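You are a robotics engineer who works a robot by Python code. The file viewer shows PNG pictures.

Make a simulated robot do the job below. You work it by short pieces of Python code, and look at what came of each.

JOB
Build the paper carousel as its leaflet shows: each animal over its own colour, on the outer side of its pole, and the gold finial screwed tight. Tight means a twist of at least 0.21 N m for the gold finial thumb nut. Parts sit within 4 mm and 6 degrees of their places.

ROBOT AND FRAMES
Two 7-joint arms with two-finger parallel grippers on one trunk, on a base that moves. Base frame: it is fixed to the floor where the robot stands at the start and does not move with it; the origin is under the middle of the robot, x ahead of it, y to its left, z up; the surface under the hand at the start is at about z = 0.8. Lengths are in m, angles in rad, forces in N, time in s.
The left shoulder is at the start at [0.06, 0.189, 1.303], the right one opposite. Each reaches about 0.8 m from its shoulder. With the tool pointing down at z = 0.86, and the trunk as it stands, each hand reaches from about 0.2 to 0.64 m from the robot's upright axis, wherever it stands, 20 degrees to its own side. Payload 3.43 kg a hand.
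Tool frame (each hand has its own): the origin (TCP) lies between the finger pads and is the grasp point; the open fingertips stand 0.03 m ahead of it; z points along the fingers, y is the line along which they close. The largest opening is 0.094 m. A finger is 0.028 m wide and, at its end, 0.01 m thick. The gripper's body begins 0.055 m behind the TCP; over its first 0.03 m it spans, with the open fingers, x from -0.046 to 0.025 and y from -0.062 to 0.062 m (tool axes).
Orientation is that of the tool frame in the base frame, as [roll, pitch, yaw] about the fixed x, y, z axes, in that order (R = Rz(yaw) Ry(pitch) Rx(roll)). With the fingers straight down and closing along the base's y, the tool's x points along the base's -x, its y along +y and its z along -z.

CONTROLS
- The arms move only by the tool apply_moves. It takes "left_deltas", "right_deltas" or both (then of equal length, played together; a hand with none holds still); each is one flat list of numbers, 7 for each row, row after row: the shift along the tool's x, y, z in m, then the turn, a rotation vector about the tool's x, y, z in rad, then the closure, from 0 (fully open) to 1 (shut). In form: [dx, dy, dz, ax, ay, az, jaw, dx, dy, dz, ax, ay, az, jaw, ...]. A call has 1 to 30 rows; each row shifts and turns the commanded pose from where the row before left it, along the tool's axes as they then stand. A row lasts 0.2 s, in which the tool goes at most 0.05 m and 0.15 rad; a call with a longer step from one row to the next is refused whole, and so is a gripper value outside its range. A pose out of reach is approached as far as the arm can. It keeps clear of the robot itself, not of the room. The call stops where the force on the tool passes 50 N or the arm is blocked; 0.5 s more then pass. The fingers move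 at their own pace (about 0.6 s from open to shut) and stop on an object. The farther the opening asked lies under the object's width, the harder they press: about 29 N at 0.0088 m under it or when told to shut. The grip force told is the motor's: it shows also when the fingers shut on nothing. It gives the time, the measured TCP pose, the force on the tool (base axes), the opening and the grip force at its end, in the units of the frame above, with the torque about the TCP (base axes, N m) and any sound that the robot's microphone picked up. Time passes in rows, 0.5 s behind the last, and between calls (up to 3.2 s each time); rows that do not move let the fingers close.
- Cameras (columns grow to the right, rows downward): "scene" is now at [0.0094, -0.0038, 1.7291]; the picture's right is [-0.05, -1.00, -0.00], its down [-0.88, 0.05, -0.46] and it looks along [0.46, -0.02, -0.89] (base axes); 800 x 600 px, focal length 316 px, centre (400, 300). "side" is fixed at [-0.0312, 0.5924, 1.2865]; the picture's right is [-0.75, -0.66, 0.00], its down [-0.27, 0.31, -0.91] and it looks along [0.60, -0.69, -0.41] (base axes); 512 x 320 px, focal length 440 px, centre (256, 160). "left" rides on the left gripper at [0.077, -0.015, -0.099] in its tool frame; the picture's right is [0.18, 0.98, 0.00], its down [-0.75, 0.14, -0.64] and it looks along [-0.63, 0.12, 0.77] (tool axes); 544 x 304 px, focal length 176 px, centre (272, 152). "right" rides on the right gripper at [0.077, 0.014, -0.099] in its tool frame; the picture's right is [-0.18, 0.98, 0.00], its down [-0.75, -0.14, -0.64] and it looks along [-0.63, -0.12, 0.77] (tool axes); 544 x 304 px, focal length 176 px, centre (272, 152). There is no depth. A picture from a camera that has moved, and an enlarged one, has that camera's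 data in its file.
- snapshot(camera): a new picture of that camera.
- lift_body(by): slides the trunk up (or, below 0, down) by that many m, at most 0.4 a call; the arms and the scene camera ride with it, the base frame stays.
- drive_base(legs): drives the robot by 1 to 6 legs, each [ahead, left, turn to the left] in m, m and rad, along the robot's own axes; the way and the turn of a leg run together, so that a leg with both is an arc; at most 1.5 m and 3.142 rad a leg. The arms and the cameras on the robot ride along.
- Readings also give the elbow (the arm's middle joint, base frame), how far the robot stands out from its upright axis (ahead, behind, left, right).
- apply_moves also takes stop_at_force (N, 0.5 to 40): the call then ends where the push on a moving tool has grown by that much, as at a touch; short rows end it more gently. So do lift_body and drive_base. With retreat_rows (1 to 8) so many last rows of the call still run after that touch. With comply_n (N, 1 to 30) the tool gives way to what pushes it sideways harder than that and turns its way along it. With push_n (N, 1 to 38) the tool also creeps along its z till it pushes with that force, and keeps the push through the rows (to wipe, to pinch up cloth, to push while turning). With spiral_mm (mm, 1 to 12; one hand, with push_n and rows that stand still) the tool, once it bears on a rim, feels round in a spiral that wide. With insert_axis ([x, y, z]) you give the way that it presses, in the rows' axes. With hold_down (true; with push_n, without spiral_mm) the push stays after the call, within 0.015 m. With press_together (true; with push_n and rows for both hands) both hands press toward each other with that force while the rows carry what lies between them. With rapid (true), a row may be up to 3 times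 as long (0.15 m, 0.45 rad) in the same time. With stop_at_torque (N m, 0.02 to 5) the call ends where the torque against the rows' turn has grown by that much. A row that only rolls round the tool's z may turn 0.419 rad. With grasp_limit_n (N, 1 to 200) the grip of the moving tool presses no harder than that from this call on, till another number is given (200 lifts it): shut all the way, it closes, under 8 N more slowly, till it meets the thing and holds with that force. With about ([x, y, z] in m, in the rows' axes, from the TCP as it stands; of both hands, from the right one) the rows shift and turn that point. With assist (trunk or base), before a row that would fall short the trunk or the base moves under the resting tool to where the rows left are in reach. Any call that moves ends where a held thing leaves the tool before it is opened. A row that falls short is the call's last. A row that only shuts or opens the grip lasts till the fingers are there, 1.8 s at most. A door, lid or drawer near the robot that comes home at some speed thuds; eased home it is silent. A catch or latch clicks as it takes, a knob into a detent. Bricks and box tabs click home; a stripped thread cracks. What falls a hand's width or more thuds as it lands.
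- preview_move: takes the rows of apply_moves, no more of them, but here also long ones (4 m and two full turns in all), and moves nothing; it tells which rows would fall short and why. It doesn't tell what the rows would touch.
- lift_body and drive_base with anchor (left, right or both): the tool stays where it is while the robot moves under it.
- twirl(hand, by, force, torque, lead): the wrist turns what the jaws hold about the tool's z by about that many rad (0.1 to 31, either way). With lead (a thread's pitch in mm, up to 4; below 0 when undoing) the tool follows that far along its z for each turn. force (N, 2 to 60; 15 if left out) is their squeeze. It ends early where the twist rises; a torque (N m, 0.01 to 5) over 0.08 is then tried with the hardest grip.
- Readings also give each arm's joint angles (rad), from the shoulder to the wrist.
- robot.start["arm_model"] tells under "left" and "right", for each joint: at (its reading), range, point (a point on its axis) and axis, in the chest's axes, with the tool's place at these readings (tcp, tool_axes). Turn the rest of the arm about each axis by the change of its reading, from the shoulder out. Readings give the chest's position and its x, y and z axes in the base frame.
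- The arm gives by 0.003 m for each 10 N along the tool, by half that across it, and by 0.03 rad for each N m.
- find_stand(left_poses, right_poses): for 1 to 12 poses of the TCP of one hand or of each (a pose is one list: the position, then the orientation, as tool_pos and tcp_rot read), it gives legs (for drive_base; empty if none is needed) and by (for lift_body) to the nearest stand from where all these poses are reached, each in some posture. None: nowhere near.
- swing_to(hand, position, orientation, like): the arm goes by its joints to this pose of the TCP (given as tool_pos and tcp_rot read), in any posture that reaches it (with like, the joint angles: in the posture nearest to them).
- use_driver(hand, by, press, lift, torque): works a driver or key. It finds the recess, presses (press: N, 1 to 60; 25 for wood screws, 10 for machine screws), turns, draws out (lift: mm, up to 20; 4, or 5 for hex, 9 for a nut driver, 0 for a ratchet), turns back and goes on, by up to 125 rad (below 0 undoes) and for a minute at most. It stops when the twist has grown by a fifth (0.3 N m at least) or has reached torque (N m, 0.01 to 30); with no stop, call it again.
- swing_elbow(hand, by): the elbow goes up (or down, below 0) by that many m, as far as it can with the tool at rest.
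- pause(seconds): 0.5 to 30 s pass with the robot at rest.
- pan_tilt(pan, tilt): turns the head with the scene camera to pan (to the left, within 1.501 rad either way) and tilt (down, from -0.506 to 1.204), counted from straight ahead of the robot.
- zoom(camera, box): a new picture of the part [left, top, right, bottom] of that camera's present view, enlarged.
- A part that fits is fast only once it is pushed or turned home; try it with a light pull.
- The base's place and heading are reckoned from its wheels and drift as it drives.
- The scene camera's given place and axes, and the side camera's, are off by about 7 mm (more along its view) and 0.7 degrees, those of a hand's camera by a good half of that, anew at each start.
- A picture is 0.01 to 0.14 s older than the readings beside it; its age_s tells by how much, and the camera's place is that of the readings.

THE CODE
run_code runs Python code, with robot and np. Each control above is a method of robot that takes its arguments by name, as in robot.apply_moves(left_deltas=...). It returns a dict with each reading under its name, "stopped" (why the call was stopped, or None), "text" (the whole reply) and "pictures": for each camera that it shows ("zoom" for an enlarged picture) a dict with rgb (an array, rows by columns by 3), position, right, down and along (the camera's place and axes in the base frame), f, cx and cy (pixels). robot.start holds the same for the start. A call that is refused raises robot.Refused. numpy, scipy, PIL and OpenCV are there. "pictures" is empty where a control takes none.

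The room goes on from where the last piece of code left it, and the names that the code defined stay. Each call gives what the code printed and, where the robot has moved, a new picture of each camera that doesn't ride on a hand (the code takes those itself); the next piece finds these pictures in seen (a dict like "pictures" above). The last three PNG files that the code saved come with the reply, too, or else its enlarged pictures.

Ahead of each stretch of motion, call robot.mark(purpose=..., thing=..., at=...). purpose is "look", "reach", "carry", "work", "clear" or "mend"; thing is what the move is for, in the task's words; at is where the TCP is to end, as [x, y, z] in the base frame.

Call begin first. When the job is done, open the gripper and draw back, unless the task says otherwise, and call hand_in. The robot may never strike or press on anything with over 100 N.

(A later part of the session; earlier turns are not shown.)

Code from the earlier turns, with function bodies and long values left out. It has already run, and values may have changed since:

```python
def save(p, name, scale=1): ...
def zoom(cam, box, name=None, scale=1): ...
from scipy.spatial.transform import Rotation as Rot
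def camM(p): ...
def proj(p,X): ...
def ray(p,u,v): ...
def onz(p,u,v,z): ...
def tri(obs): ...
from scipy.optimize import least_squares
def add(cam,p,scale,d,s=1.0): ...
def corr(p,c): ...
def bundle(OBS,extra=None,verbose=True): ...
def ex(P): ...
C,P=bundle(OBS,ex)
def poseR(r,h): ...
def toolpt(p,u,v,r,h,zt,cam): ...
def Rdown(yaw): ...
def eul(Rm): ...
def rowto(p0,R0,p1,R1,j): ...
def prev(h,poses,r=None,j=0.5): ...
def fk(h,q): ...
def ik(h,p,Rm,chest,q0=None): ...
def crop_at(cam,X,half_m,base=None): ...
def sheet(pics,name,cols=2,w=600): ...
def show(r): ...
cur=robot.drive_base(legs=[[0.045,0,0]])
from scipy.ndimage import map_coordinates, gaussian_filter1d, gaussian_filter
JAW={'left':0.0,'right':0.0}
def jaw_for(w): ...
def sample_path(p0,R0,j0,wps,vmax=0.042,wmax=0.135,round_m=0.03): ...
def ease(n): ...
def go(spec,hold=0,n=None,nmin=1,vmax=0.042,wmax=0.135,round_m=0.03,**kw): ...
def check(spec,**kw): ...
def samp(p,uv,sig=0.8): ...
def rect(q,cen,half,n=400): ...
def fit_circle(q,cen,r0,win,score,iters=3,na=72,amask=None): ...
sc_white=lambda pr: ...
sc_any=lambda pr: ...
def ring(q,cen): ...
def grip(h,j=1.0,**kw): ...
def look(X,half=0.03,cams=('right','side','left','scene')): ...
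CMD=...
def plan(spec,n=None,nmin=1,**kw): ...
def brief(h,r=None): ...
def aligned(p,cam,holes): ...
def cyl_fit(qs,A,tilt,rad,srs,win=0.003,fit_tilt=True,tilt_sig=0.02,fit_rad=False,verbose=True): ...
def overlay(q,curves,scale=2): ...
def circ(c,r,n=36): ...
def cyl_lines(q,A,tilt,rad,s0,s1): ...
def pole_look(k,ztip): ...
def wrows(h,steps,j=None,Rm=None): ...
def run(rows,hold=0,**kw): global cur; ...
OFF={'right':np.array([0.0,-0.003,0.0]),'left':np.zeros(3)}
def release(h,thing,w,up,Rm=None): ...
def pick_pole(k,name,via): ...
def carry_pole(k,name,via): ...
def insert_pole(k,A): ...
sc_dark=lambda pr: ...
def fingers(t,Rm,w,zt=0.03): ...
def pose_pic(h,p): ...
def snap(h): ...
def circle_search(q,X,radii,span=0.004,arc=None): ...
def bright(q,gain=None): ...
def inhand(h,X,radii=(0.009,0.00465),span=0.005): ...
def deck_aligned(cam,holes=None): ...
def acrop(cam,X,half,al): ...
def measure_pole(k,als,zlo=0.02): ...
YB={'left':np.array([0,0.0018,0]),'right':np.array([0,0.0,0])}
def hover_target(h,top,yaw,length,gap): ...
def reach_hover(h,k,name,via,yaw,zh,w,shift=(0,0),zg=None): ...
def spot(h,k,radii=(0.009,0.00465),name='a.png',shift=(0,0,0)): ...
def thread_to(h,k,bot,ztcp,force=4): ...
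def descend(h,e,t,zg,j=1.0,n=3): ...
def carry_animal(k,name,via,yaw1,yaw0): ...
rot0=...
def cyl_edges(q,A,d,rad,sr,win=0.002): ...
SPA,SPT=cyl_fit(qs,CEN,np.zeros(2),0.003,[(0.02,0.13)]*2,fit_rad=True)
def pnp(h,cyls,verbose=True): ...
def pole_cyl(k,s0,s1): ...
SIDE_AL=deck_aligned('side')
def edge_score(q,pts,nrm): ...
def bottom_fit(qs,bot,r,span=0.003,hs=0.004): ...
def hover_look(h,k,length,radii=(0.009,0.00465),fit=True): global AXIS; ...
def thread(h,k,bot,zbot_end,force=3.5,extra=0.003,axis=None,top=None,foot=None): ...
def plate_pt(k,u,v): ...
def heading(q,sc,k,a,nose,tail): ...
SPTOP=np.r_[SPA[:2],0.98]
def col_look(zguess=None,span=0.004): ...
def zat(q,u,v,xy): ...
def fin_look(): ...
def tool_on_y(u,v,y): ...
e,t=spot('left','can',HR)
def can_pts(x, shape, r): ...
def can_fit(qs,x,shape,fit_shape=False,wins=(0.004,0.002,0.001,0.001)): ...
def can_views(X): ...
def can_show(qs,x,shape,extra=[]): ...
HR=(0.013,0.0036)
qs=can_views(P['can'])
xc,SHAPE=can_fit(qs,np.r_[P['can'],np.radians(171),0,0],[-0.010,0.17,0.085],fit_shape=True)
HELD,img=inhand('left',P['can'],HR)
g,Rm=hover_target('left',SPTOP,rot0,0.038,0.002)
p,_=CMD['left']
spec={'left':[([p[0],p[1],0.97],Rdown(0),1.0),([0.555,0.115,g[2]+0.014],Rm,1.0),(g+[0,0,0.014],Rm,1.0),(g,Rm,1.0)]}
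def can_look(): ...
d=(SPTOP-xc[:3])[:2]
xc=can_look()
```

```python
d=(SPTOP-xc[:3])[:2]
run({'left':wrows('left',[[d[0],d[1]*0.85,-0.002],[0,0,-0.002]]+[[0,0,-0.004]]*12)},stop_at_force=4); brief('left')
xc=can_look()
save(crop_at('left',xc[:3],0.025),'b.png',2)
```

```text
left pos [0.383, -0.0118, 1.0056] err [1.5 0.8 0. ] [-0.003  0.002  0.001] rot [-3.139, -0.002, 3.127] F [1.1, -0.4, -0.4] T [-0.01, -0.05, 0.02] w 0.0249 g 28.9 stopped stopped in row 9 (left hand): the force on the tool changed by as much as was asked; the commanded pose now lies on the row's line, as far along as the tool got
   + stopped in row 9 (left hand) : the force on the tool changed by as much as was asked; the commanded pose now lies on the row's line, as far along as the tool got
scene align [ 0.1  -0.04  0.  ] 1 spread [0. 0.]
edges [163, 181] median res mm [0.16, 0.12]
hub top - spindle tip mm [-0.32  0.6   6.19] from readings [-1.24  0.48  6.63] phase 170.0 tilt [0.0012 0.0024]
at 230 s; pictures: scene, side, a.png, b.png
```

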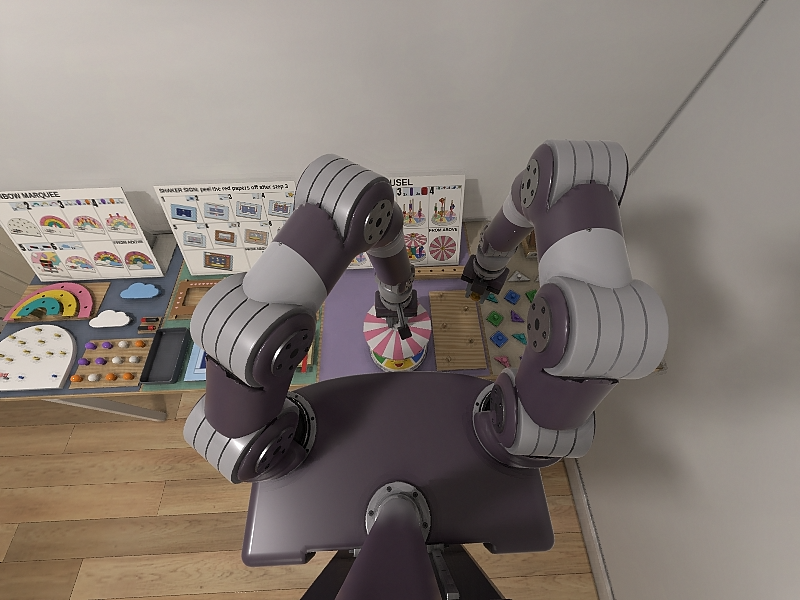

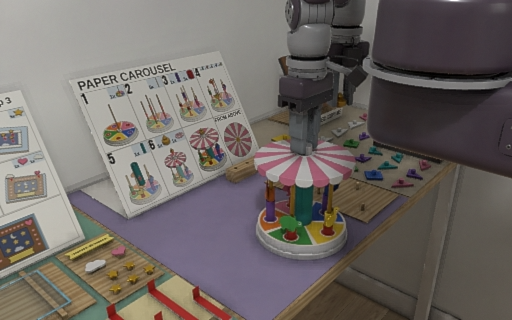

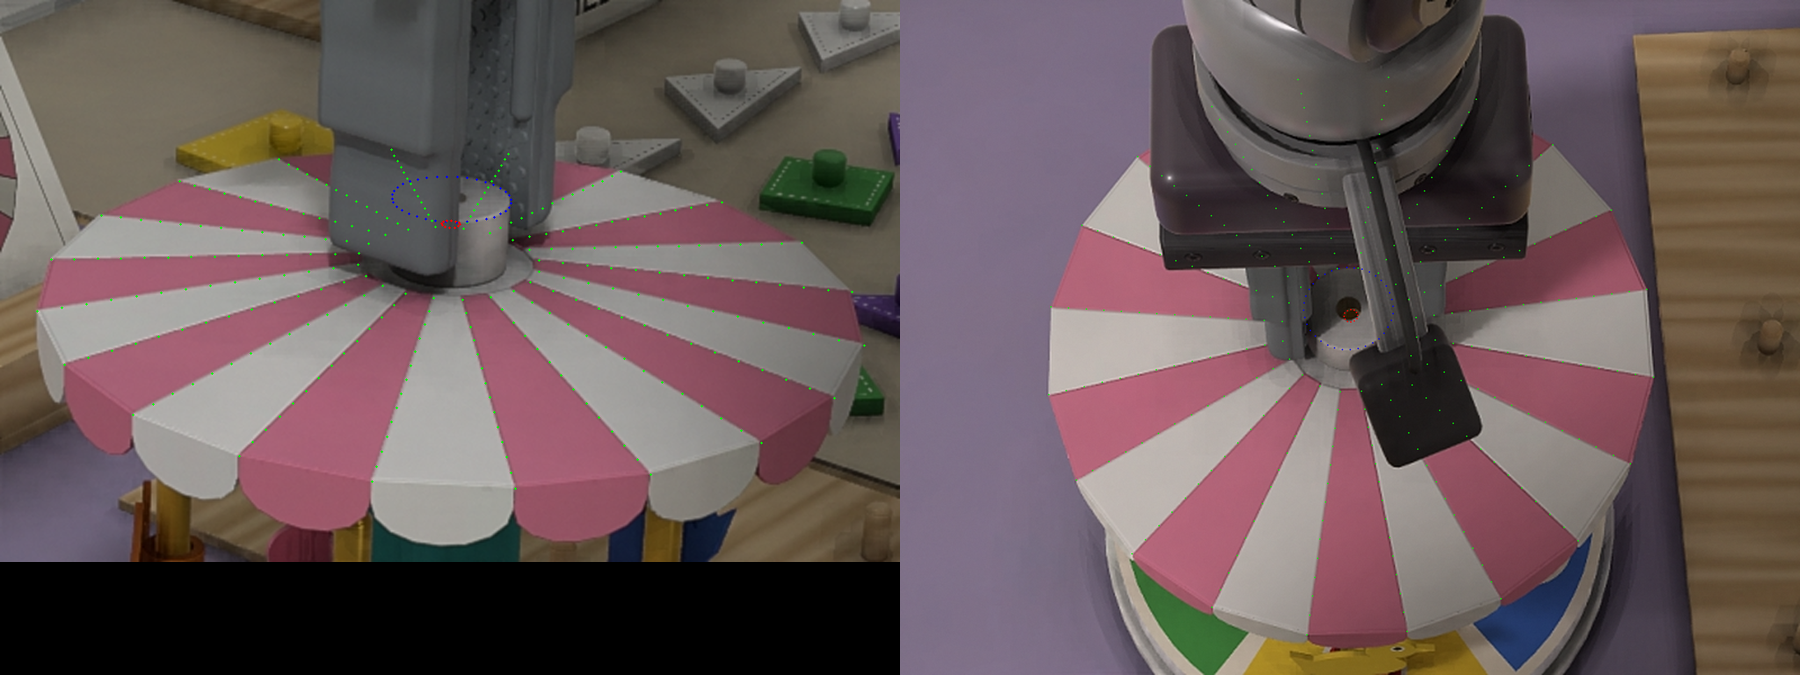

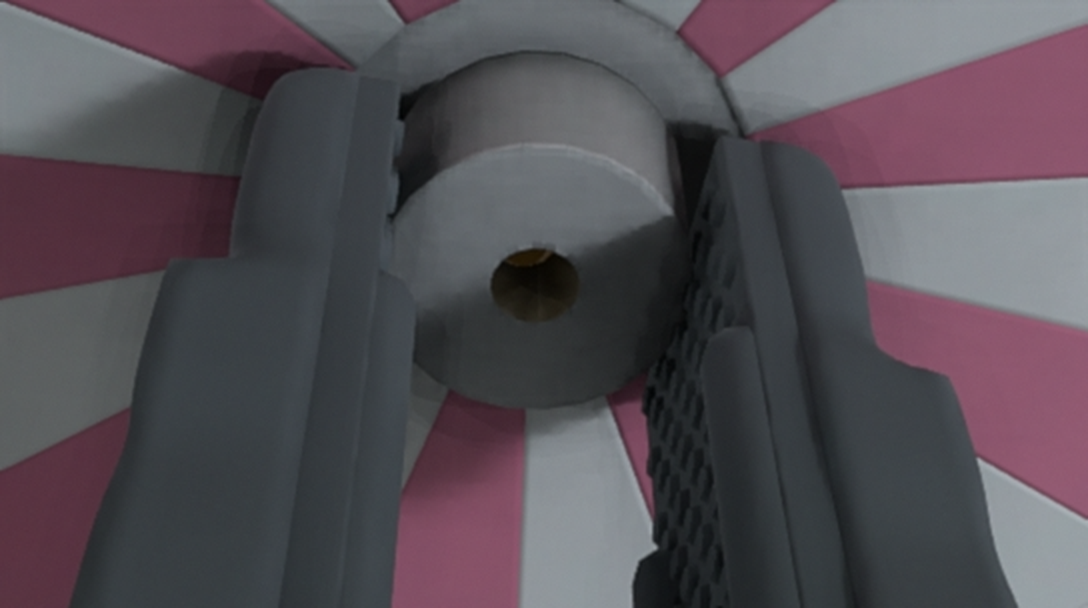

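```python
d=(SPTOP-xc[:3])[:2]
run({'left':wrows('left',[[d[0]*1.3,d[1]*1.3,0.0],[0,0,-0.002]]+[[0,0,-0.004]]*6)},stop_at_force=5); brief('left')
xc=can_look()
save(crop_at('left',xc[:3],0.025),'b.png',2)
```

```text
left pos [0.3829, -0.0127, 0.9872] err [1.  0.7 0. ] [-0.003  0.004  0.001] rot [-3.139, -0.004, 3.127] F [0.7, 0.1, -0.6] T [0.02, 0.0, -0.01] w 0.0249 g 29.2 stopped stopped in row 8 (left hand): the force on the tool changed by as much as was asked; the commanded pose now lies on the row's line, as far along as the tool got
   + stopped in row 8 (left hand) : the force on the tool changed by as much as was asked; the commanded pose now lies on the row's line, as far along as the tool got
scene align [ 0.91 -1.14  0.  ] 2 spread [1.65 2.07]
edges [197, 181] median res mm [0.18, 0.11]
hub top - spindle tip mm [  0.36  -0.87 -14.16] from readings [ -0.65   2.04 -12.05] phase 170.1 tilt [-0.0017  0.0005]
at 233 s; pictures: scene, side, a.png, b.png
```

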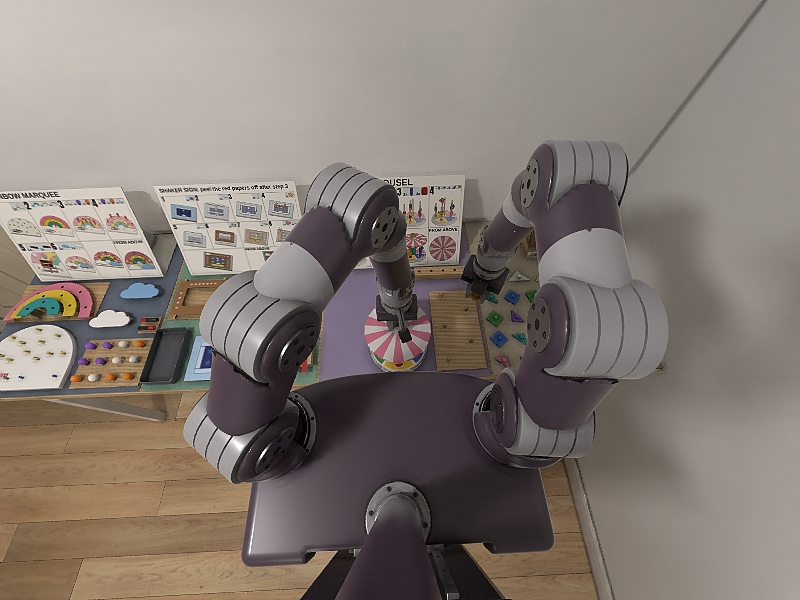

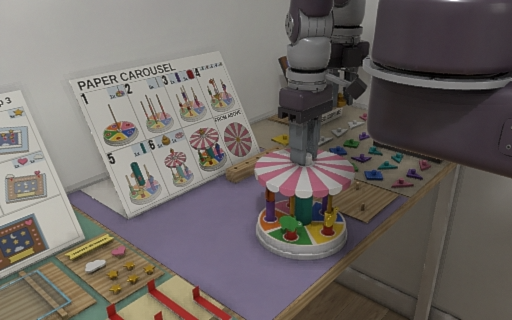

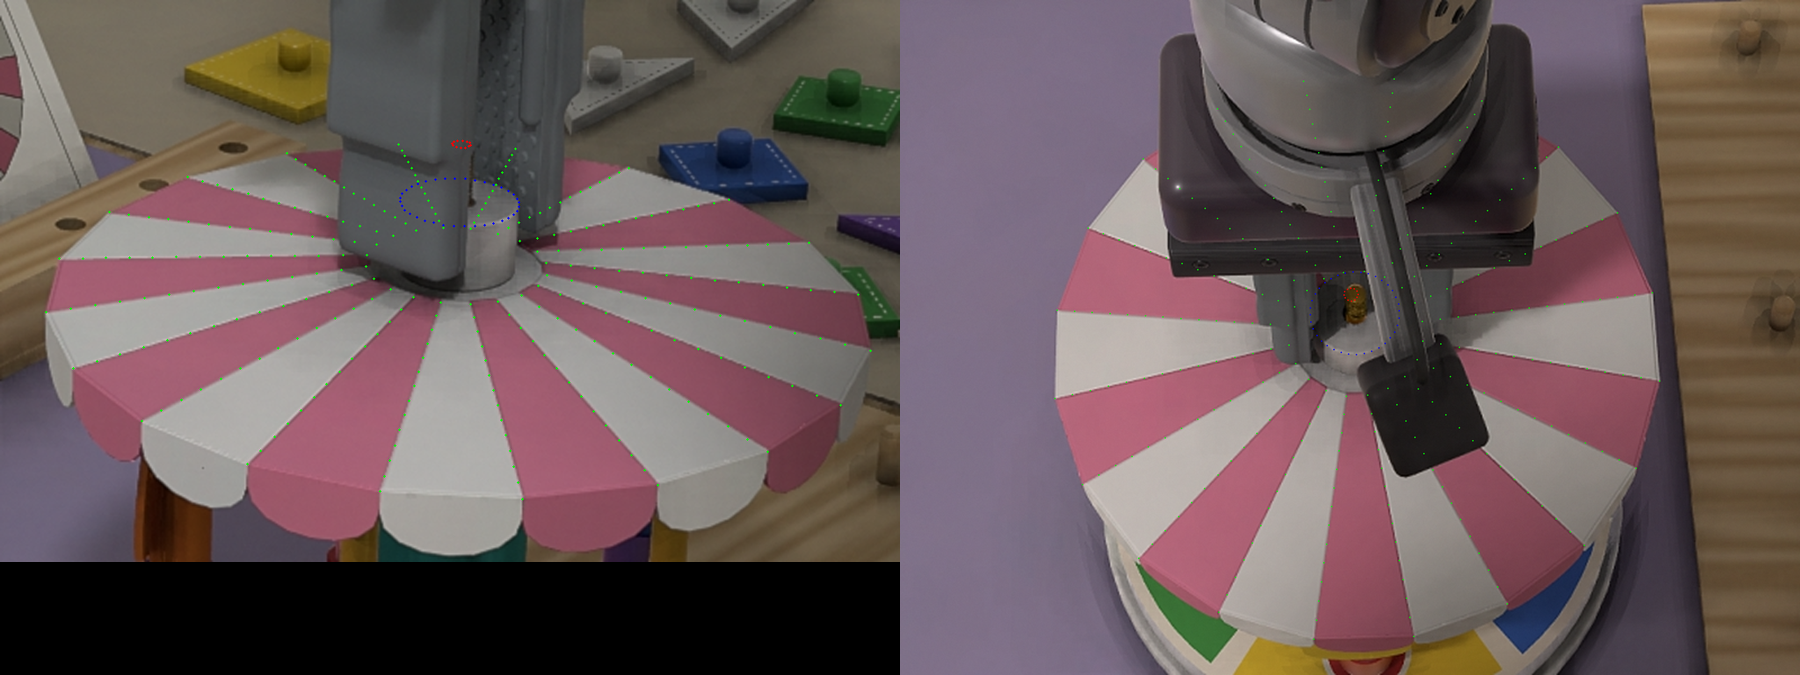

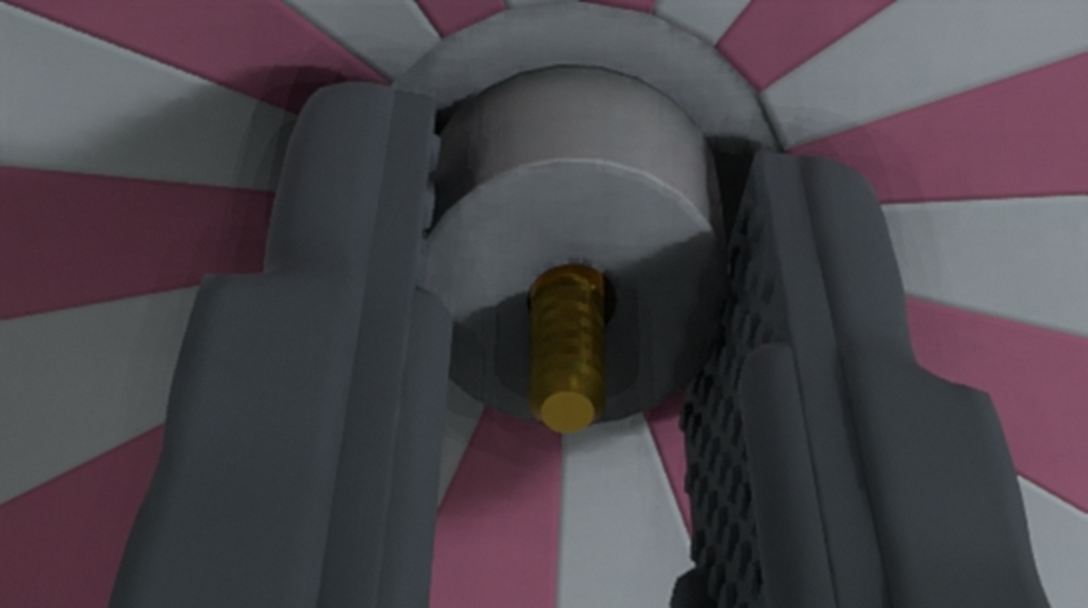

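```python
h='left'; p,R0=CMD[h]; j=jaw_for(0.046); JAW[h]=j
robot.mark(purpose='clear',thing='canopy',at=[0.42,0.25,1.05])
rows=plan({h:[(p+[0,0,0.055],R0,j),([0.42,0.25,1.05],Rdown(0),j)]},round_m=0.02,vmax=0.036)
run({h:[[0]*6+[j]]+rows[h]}); brief(h)
SIDE_AL2=deck_aligned('side')
X=np.r_[SPA[:2],0.967]
sc_b=snap('scene'); SC_AL=(sc_b,np.array([0.00025,0.00017,0]))
qs=[acrop('side',X-[0,0,0.02],0.062,SIDE_AL),acrop('scene',X-[0,0,0.02],0.10,SC_AL)]
XC,_=can_fit(qs,np.r_[X,np.radians(171)+rot0,0,0],SHAPE); print(np.round((XC[:3]-SPTOP)*1000,2),np.degrees(XC[3]),XC[4:])
q1=acrop('side',SPTOP-[0,0,0.005],0.02,SIDE_AL); q2=acrop('scene',SPTOP-[0,0,0.005],0.02,SC_AL)
sheet([overlay(q,[(circ(SPTOP,0.0019,12),(255,0,0)),(circ(XC[:3],0.013),(0,0,255))]) for q in (q1,q2)],'a.png',w=800)
save(crop_at('side',np.array([0.383,-0.01,0.895]),0.10),'b.png',2)
```

```text
left pos [0.4194, 0.2505, 1.0477] err [-0.6  0.5 -2.3] [-0.     0.005  0.002] rot [3.142, -0.005, -3.14] F [-0.4, 0.2, -0.1] T [0.02, -0.02, -0.01] w 0.0458 g 0.1 stopped None
side align [ 0.57 -0.33  0.  ] 3 spread [0.19 0.31]
edges [212, 310] median res mm [0.17, 0.11]
[ -0.75  -0.23 -13.67] 170.08797157735475 [0.00014085 0.00049824]
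at 236 s; pictures: scene, side, a.png, b.png
```

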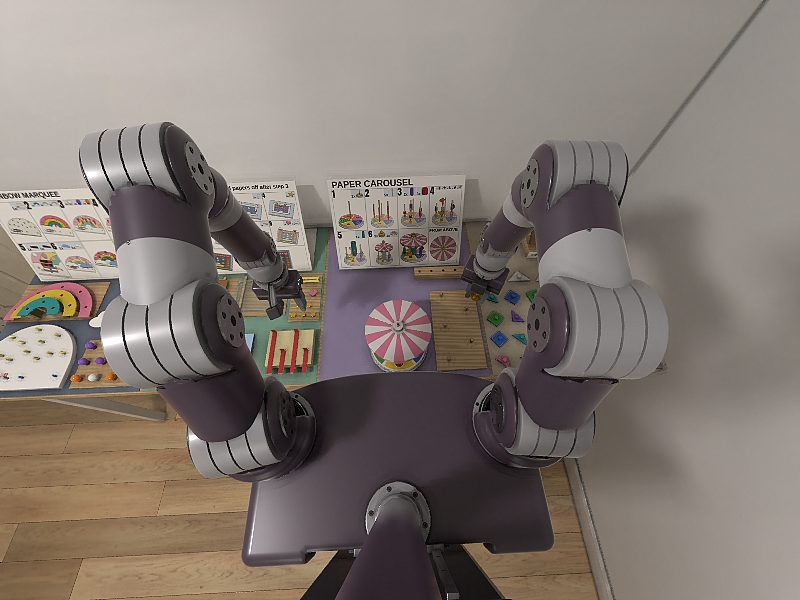

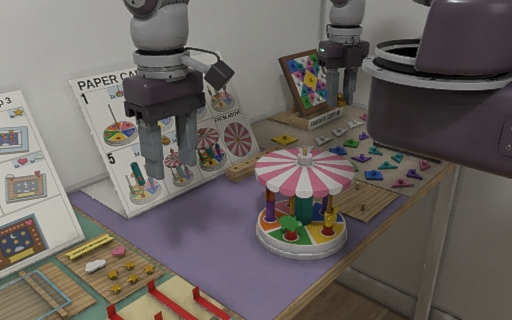

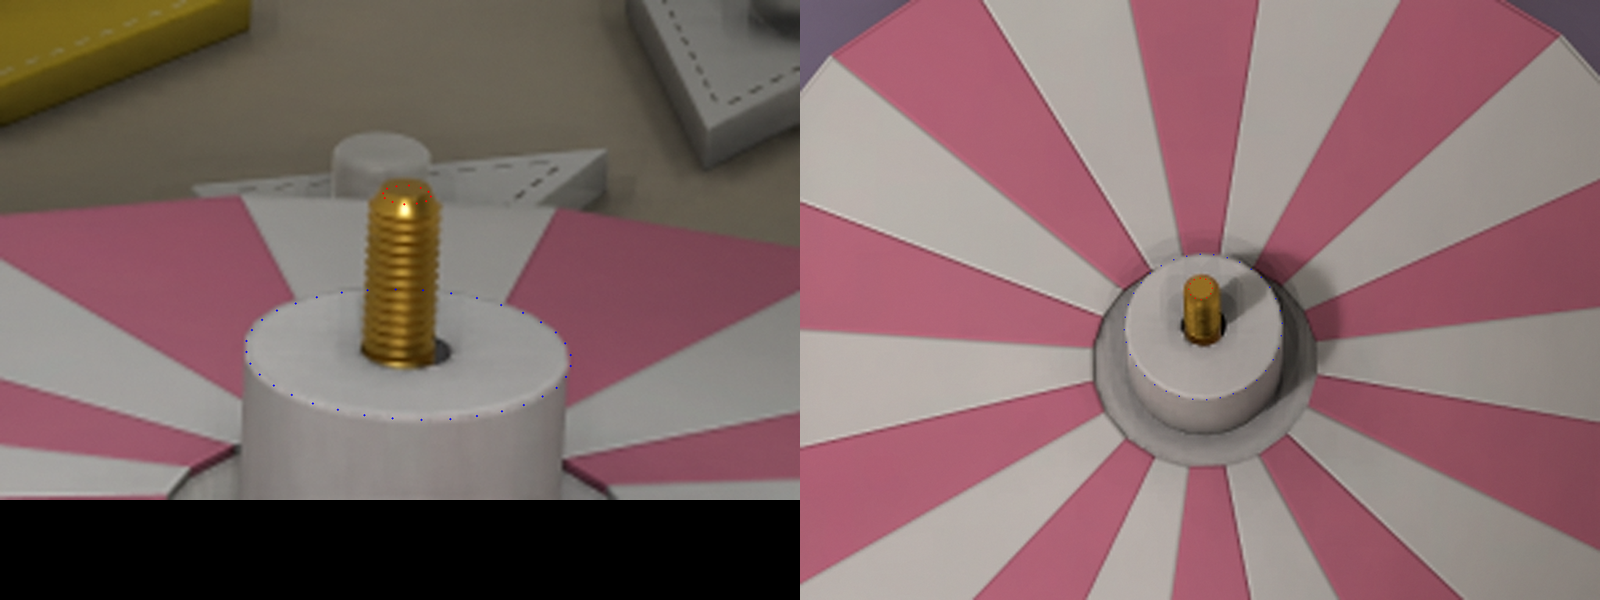

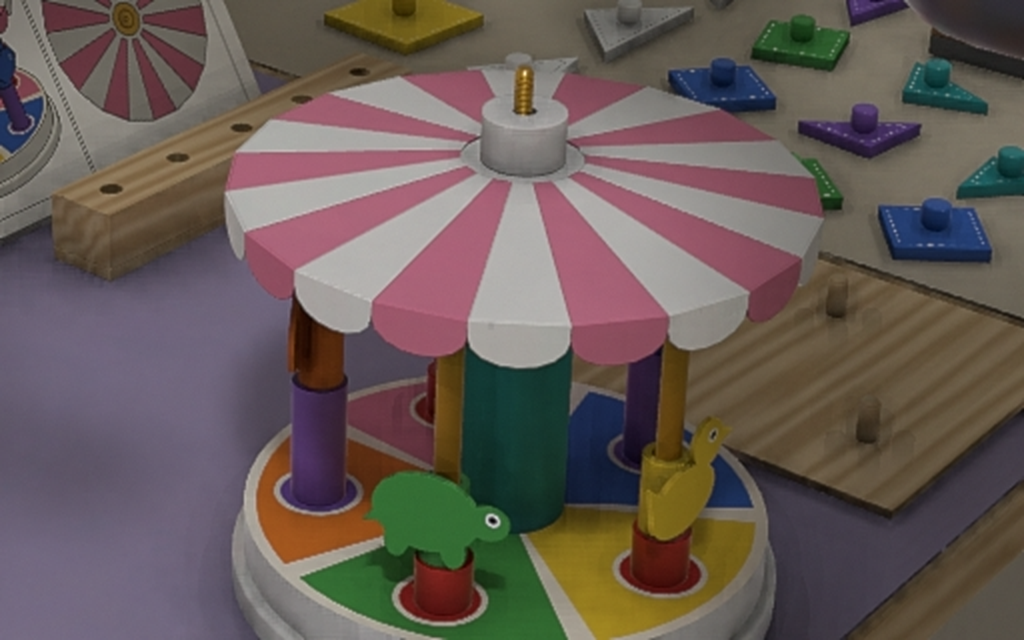

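```python
SPTOP[2]=0.9803
Rm=Rdown(np.radians(150)); g=SPTOP+OFF['right']+[0.0008,0.0005,0.0335+0.006]
robot.mark(purpose='carry',thing='gold finial',at=[float(g[0]),float(g[1]),1.012])
go({'right':[(g+[0.005,-0.03,0.016],Rm,1.0),(g+[0,0,0.014],Rm,1.0),(g,Rm,1.0)]},round_m=0.015,vmax=0.03)
def pnp_can(h):
    p=crop_at(h,XC[:3]-[0,0,0.01],0.085); q=corr(p,C[h]); q['position']=q['position']-OFF[h]-pose_pic(h,p)[1]@YB[h]
    # fit the canopy in this camera's frame, then move the camera instead
    x,_=can_fit([q],XC,SHAPE)
    Q1=Rot.from_rotvec([-x[5],x[4],0])*Rot.from_euler('z',x[3]); Q0=Rot.from_rotvec([-XC[5],XC[4],0])*Rot.from_euler('z',XC[3])
    T=(Q0*Q1.inv()).as_matrix(); print('hand fit shift',np.round((XC[:3]-x[:3])*1000,2),'rot',np.round(Rot.from_matrix(T).as_rotvec(),4))
    def fix(pic):
        qq=corr(pic,C[h]); qq['position']=qq['position']-OFF[h]-pose_pic(h,pic)[1]@YB[h]
        qq['position']=XC[:3]+T@(qq['position']-x[:3]); qq['right'],qq['down'],qq['along']=camM(qq)@T.T; return qq
    return fix,q,x
fix,qh,xh=pnp_can('right')
qF=fix(crop_at('right',SPTOP+[0,0,0.02],0.025)); qS=acrop('side',SPTOP+[0,0,0.012],0.025,SIDE_AL); qC=acrop('scene',SPTOP+[0,0,0.012],0.02,(snap('scene'),SC_AL[1]))
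sheet([overlay(q,[(circ(SPTOP,0.0019,12),(255,0,0)),(circ(XC[:3],0.013),(0,0,255))]) for q in (qF,qS,qC)]+[overlay(qh,[(can_pts(xh,SHAPE,np.linspace(0.02,SHAPE[2],14)).reshape(-1,3),(0,255,0))])],'a.png',w=900)
```

```text
right pos [0.3803, -0.0122, 1.0167] err [-1.8  0.2 -2.1] [-0.004  0.001 -0.003] rot [3.138, -0.001, -0.527] F [0.5, -0.2, -0.2] T [-0.01, 0.02, -0.02] w 0.0275 g 29.2 stopped None
edges [211] median res mm [0.24]
hand fit shift [-0.52 -1.   -0.68] rot [-0.0003 -0.0051 -0.0003]
at 239 s; pictures: scene, side, a.png
```

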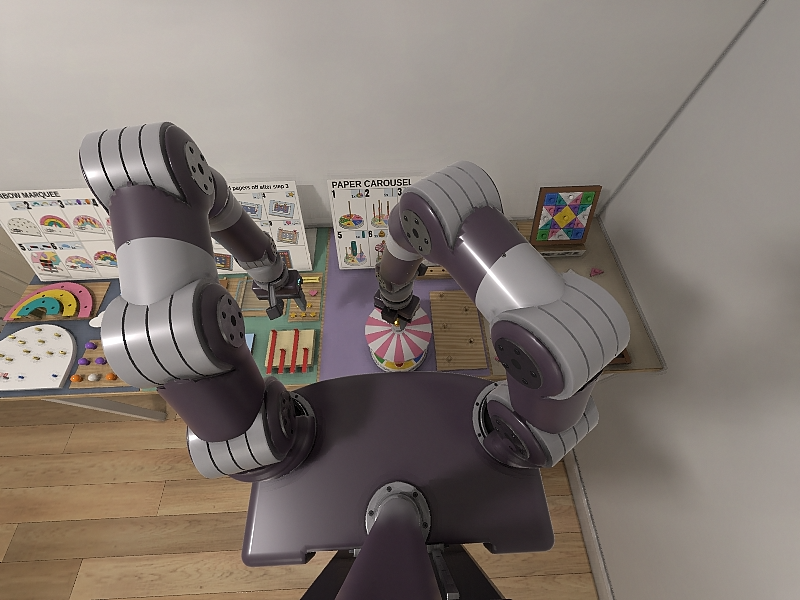

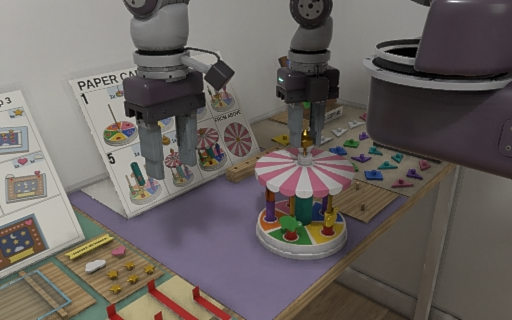

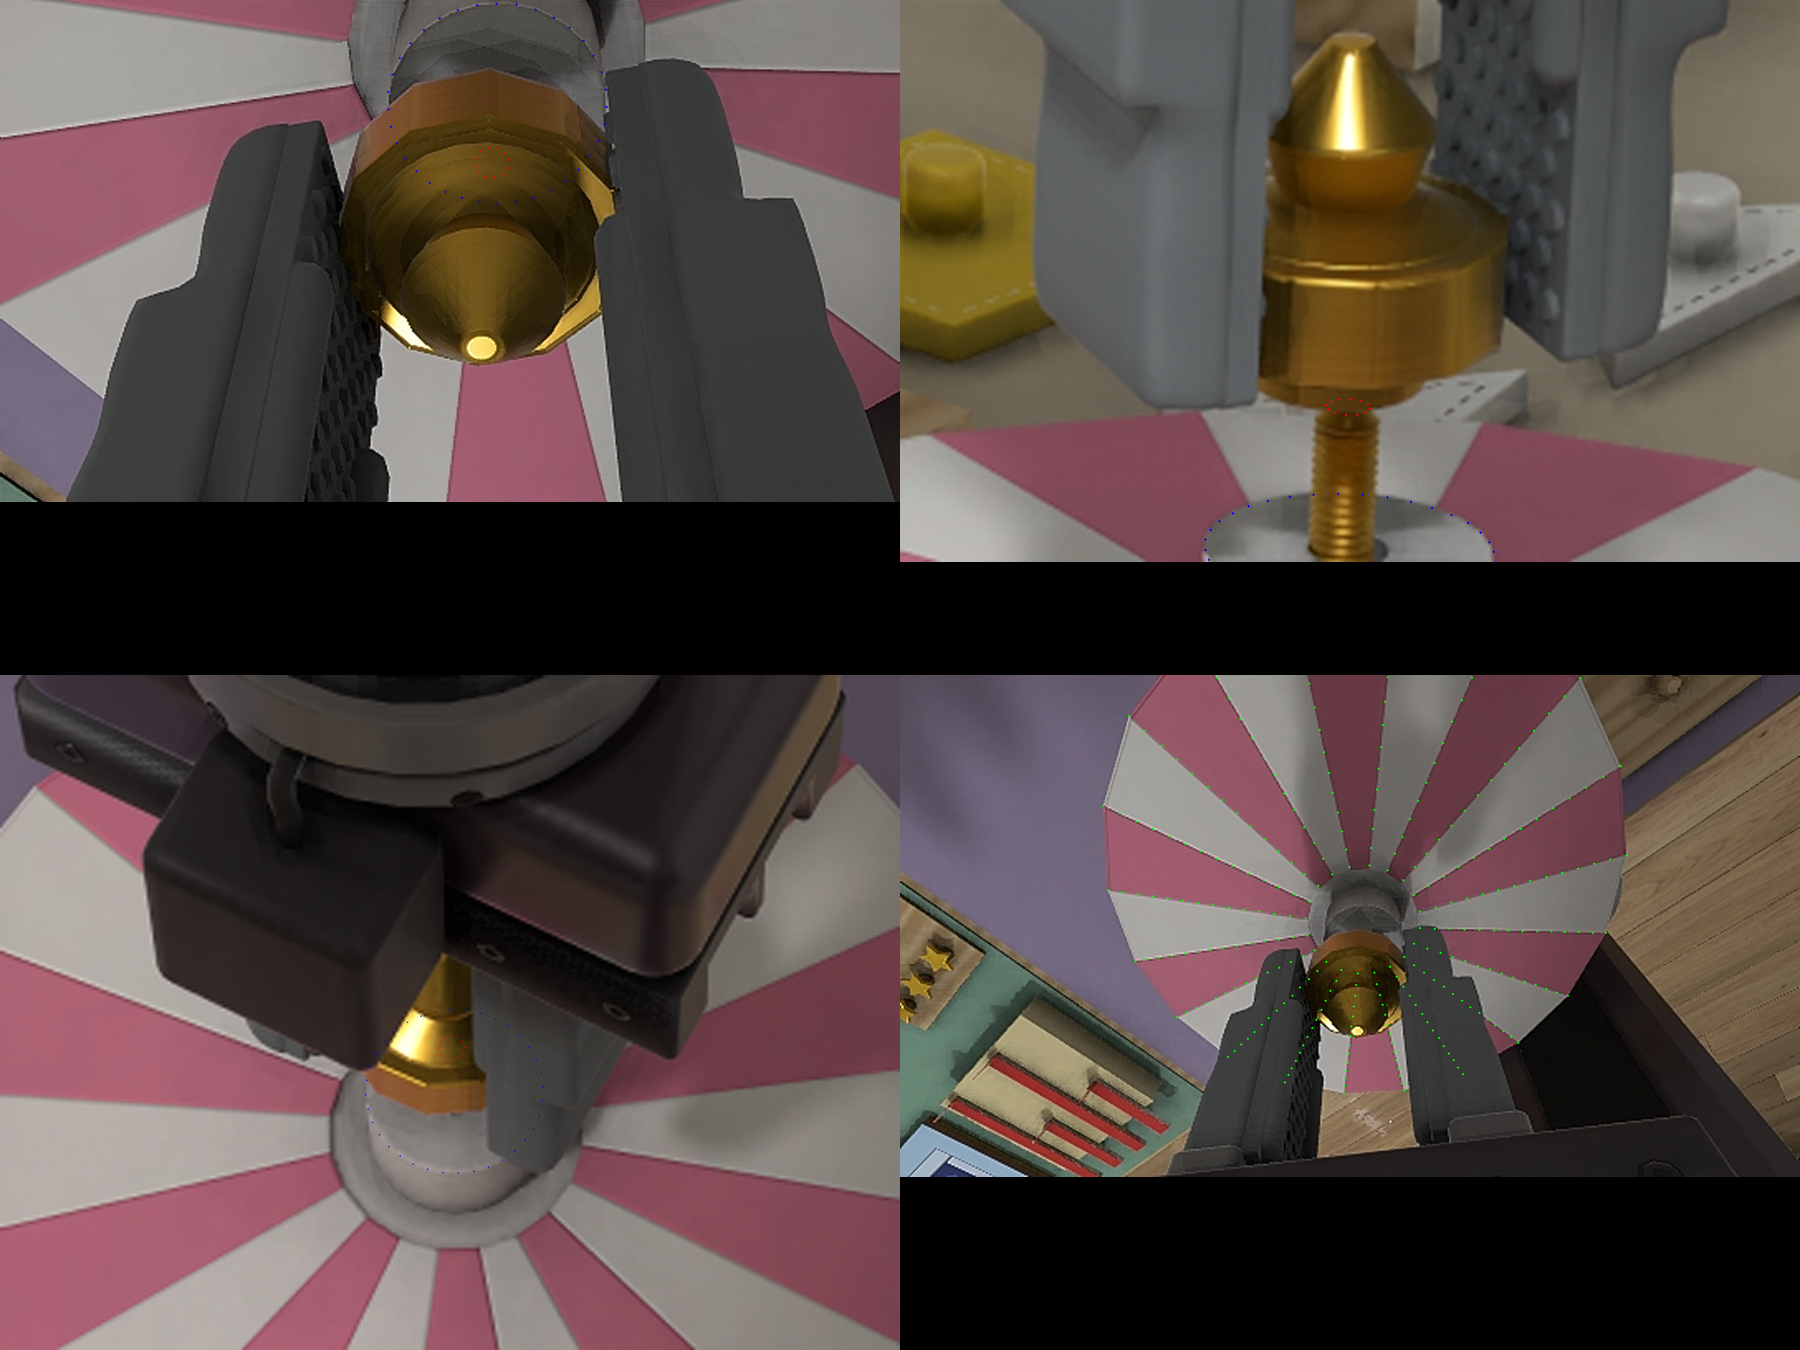

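```python
s=544/900; s2=512/900
tip,res=tri([(qF,482*s,347*s),(qS,452*s2,38*s2)]); print('tip - spindle',np.round((tip-SPTOP)*1000,2),np.round(np.array(res)*1000,2))
vs=[(490,70),(565,91),(413,83),(360,125)]
zb=tip[2]-0.0263
W=np.array([onz(qF,u*s,v*s,zb) for u,v in vs]); r=least_squares(lambda x:np.linalg.norm(W[:,:2]-x[:2],axis=1)-0.01487,tip[:2]); print('lower corners centre',np.round((r.x-SPTOP[:2])*1000,2),np.round(r.fun*1000,2))
fb=tip-[0,0,0.0310]
sheet([overlay(q,[(circ(tip,0.0016,12),(0,255,0)),(circ(tip-[0,0,0.0167],0.01487),(0,255,0)),(circ(tip-[0,0,0.0263],0.01487),(0,255,255)),(circ(fb,0.007),(255,255,0)),(circ(SPTOP,0.0019,12),(255,0,0))]) for q in (qF,qS,qC)],'a.png',w=900)
```

```text
tip - spindle [ 1.08  0.59 35.01] [0.09 0.09]
lower corners centre [1.32 0.62] [-0.19  0.18 -0.02  0.12]
at 239 s; pictures: a.png
```

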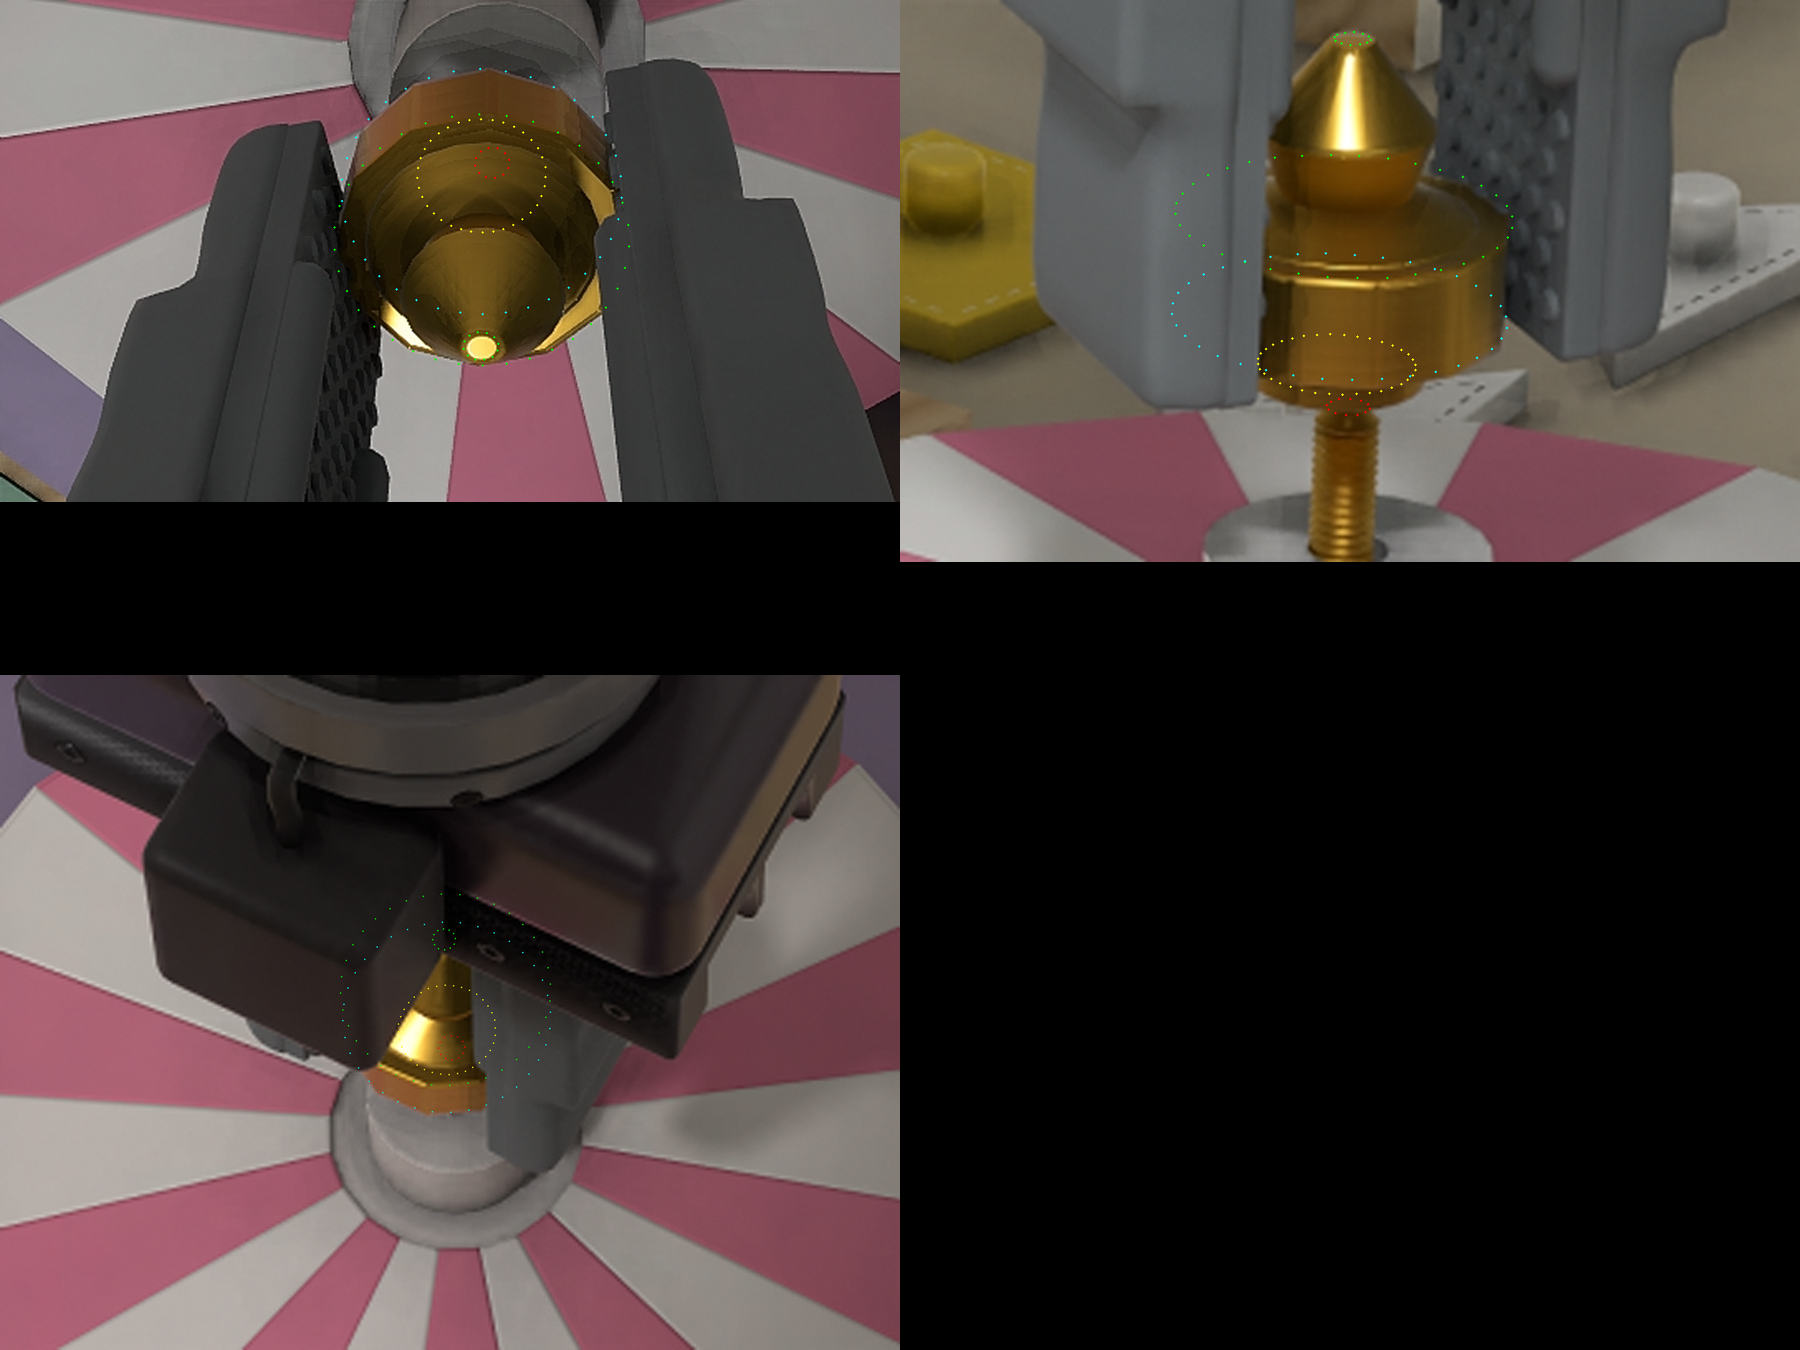

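```python
d=np.array([-0.001,-0.0006]); zt0=pose_pic('right',snap('right'))[0][2]
run({'right':wrows('right',[[d[0],d[1],-0.001]]+[[0,0,-0.002]]*7)},stop_at_force=3); brief('right')
def fin_state(name='a.png'):
    qS=acrop('side',SPTOP+[0,0,0.005],0.028,SIDE_AL); qF=crop_at('right',SPTOP+[0,0,0.005],0.03)
    ticks=np.array([SPTOP+[0,0,z] for z in np.arange(0.015,0.0361,0.005)])
    sheet([overlay(qS,[(ticks,(255,0,0)),(circ(SPTOP,0.0019,12),(255,0,0)),(circ(XC[:3],0.013),(0,0,255))]),qF],name,w=900); return qS
print('lowered mm',round((zt0-cur['right_tool_pos'][2])*1000,1)); qS=fin_state()
```

```text
right pos [0.3802, -0.0128, 1.0049] err [-0.9  0.2  0. ] [-0.002  0.004 -0.008] rot [3.138, 0.002, -0.532] F [0.3, 1.9, -0.9] T [0.0, 0.0, -0.11] w 0.0273 g 27.1 stopped stopped in row 8 (right hand): the force on the tool changed by as much as was asked; the commanded pose now lies on the row's line, as far along as the tool got
   + stopped in row 8 (right hand) : the force on the tool changed by as much as was asked; the commanded pose now lies on the row's line, as far along as the tool got
lowered mm 12.7
at 241 s; pictures: scene, side, a.png
```

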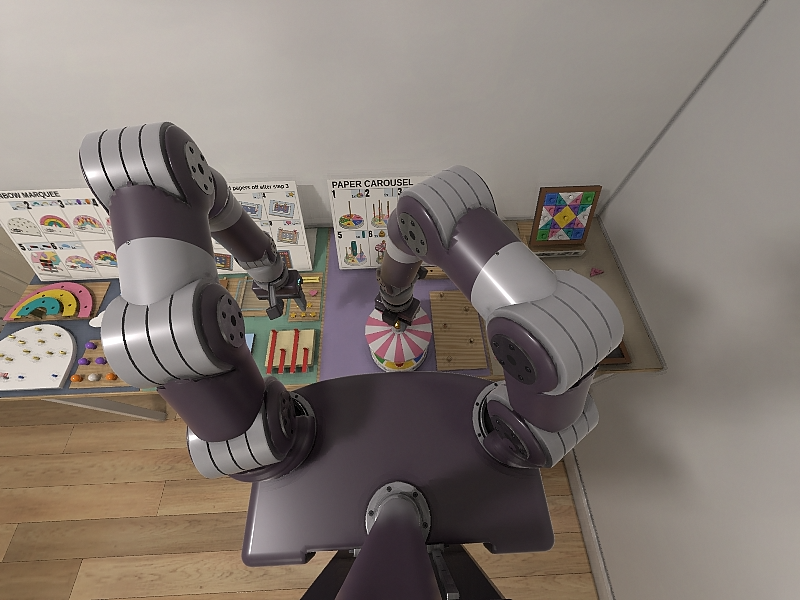

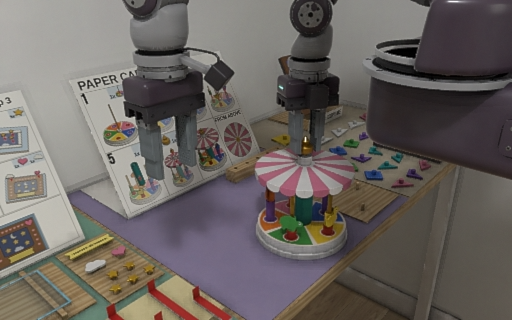

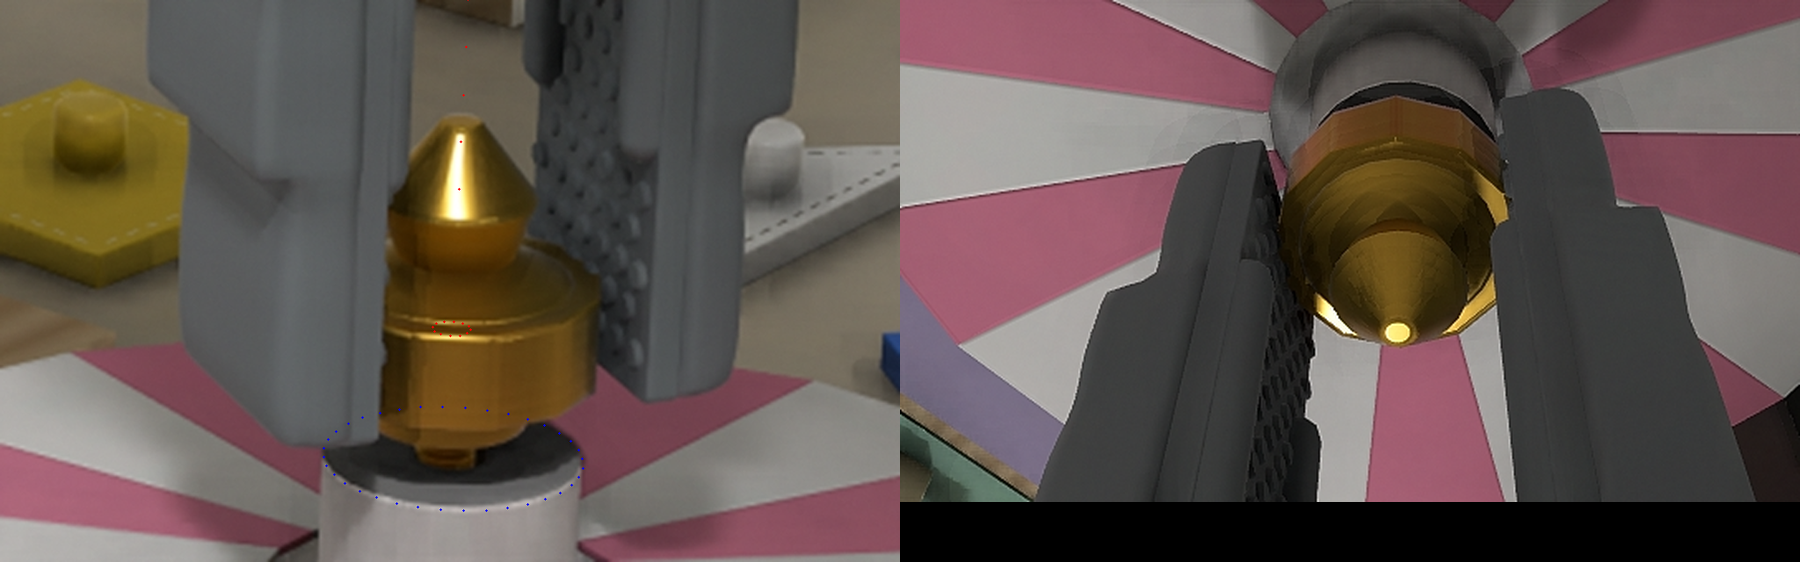

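```python
import inspect
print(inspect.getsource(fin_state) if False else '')
print(cur['text'][:1500])
try:
    fin_state()
except Exception as e:
    print('err',e)
save(crop_at('side',np.array([0.383,-0.01,0.895]),0.10),'b.png',2)
print(deck_aligned('side'))
```

```text
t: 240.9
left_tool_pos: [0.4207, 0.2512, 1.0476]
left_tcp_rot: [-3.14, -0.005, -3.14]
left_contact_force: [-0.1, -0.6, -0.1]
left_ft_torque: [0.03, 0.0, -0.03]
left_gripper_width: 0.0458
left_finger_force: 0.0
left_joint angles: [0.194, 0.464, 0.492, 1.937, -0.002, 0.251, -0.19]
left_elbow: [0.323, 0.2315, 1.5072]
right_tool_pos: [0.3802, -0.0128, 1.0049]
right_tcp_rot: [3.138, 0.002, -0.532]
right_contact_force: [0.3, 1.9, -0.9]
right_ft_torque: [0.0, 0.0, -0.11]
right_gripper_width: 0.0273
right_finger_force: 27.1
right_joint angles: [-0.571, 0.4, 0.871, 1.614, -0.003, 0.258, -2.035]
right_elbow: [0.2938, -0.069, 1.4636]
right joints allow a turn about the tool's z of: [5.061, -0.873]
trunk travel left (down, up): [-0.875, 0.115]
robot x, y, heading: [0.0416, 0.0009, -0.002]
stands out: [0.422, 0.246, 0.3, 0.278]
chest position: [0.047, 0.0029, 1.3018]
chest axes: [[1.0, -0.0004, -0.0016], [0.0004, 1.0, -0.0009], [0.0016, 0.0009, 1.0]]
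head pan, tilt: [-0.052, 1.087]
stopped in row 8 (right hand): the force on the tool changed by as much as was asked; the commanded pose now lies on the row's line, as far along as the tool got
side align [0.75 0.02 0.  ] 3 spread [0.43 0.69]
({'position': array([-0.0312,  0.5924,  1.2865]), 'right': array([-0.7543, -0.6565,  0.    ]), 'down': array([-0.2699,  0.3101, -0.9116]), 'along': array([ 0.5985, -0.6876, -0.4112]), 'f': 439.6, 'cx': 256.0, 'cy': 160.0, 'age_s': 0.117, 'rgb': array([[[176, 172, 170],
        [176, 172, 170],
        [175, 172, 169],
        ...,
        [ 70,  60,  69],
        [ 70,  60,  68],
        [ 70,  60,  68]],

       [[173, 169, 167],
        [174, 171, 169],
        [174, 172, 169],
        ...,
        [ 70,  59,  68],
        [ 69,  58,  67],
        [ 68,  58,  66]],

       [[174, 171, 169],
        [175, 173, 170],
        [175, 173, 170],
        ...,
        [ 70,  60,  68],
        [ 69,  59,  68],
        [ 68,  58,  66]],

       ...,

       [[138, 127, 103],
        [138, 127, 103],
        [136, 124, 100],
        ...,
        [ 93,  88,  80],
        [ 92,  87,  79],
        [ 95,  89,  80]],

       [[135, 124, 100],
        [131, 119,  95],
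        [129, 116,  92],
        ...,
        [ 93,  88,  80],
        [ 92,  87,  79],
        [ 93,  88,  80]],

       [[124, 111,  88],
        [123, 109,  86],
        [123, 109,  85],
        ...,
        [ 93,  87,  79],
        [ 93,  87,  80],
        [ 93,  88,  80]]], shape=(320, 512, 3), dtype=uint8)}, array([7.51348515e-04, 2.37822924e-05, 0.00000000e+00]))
at 241 s; pictures: a.png, b.png
```

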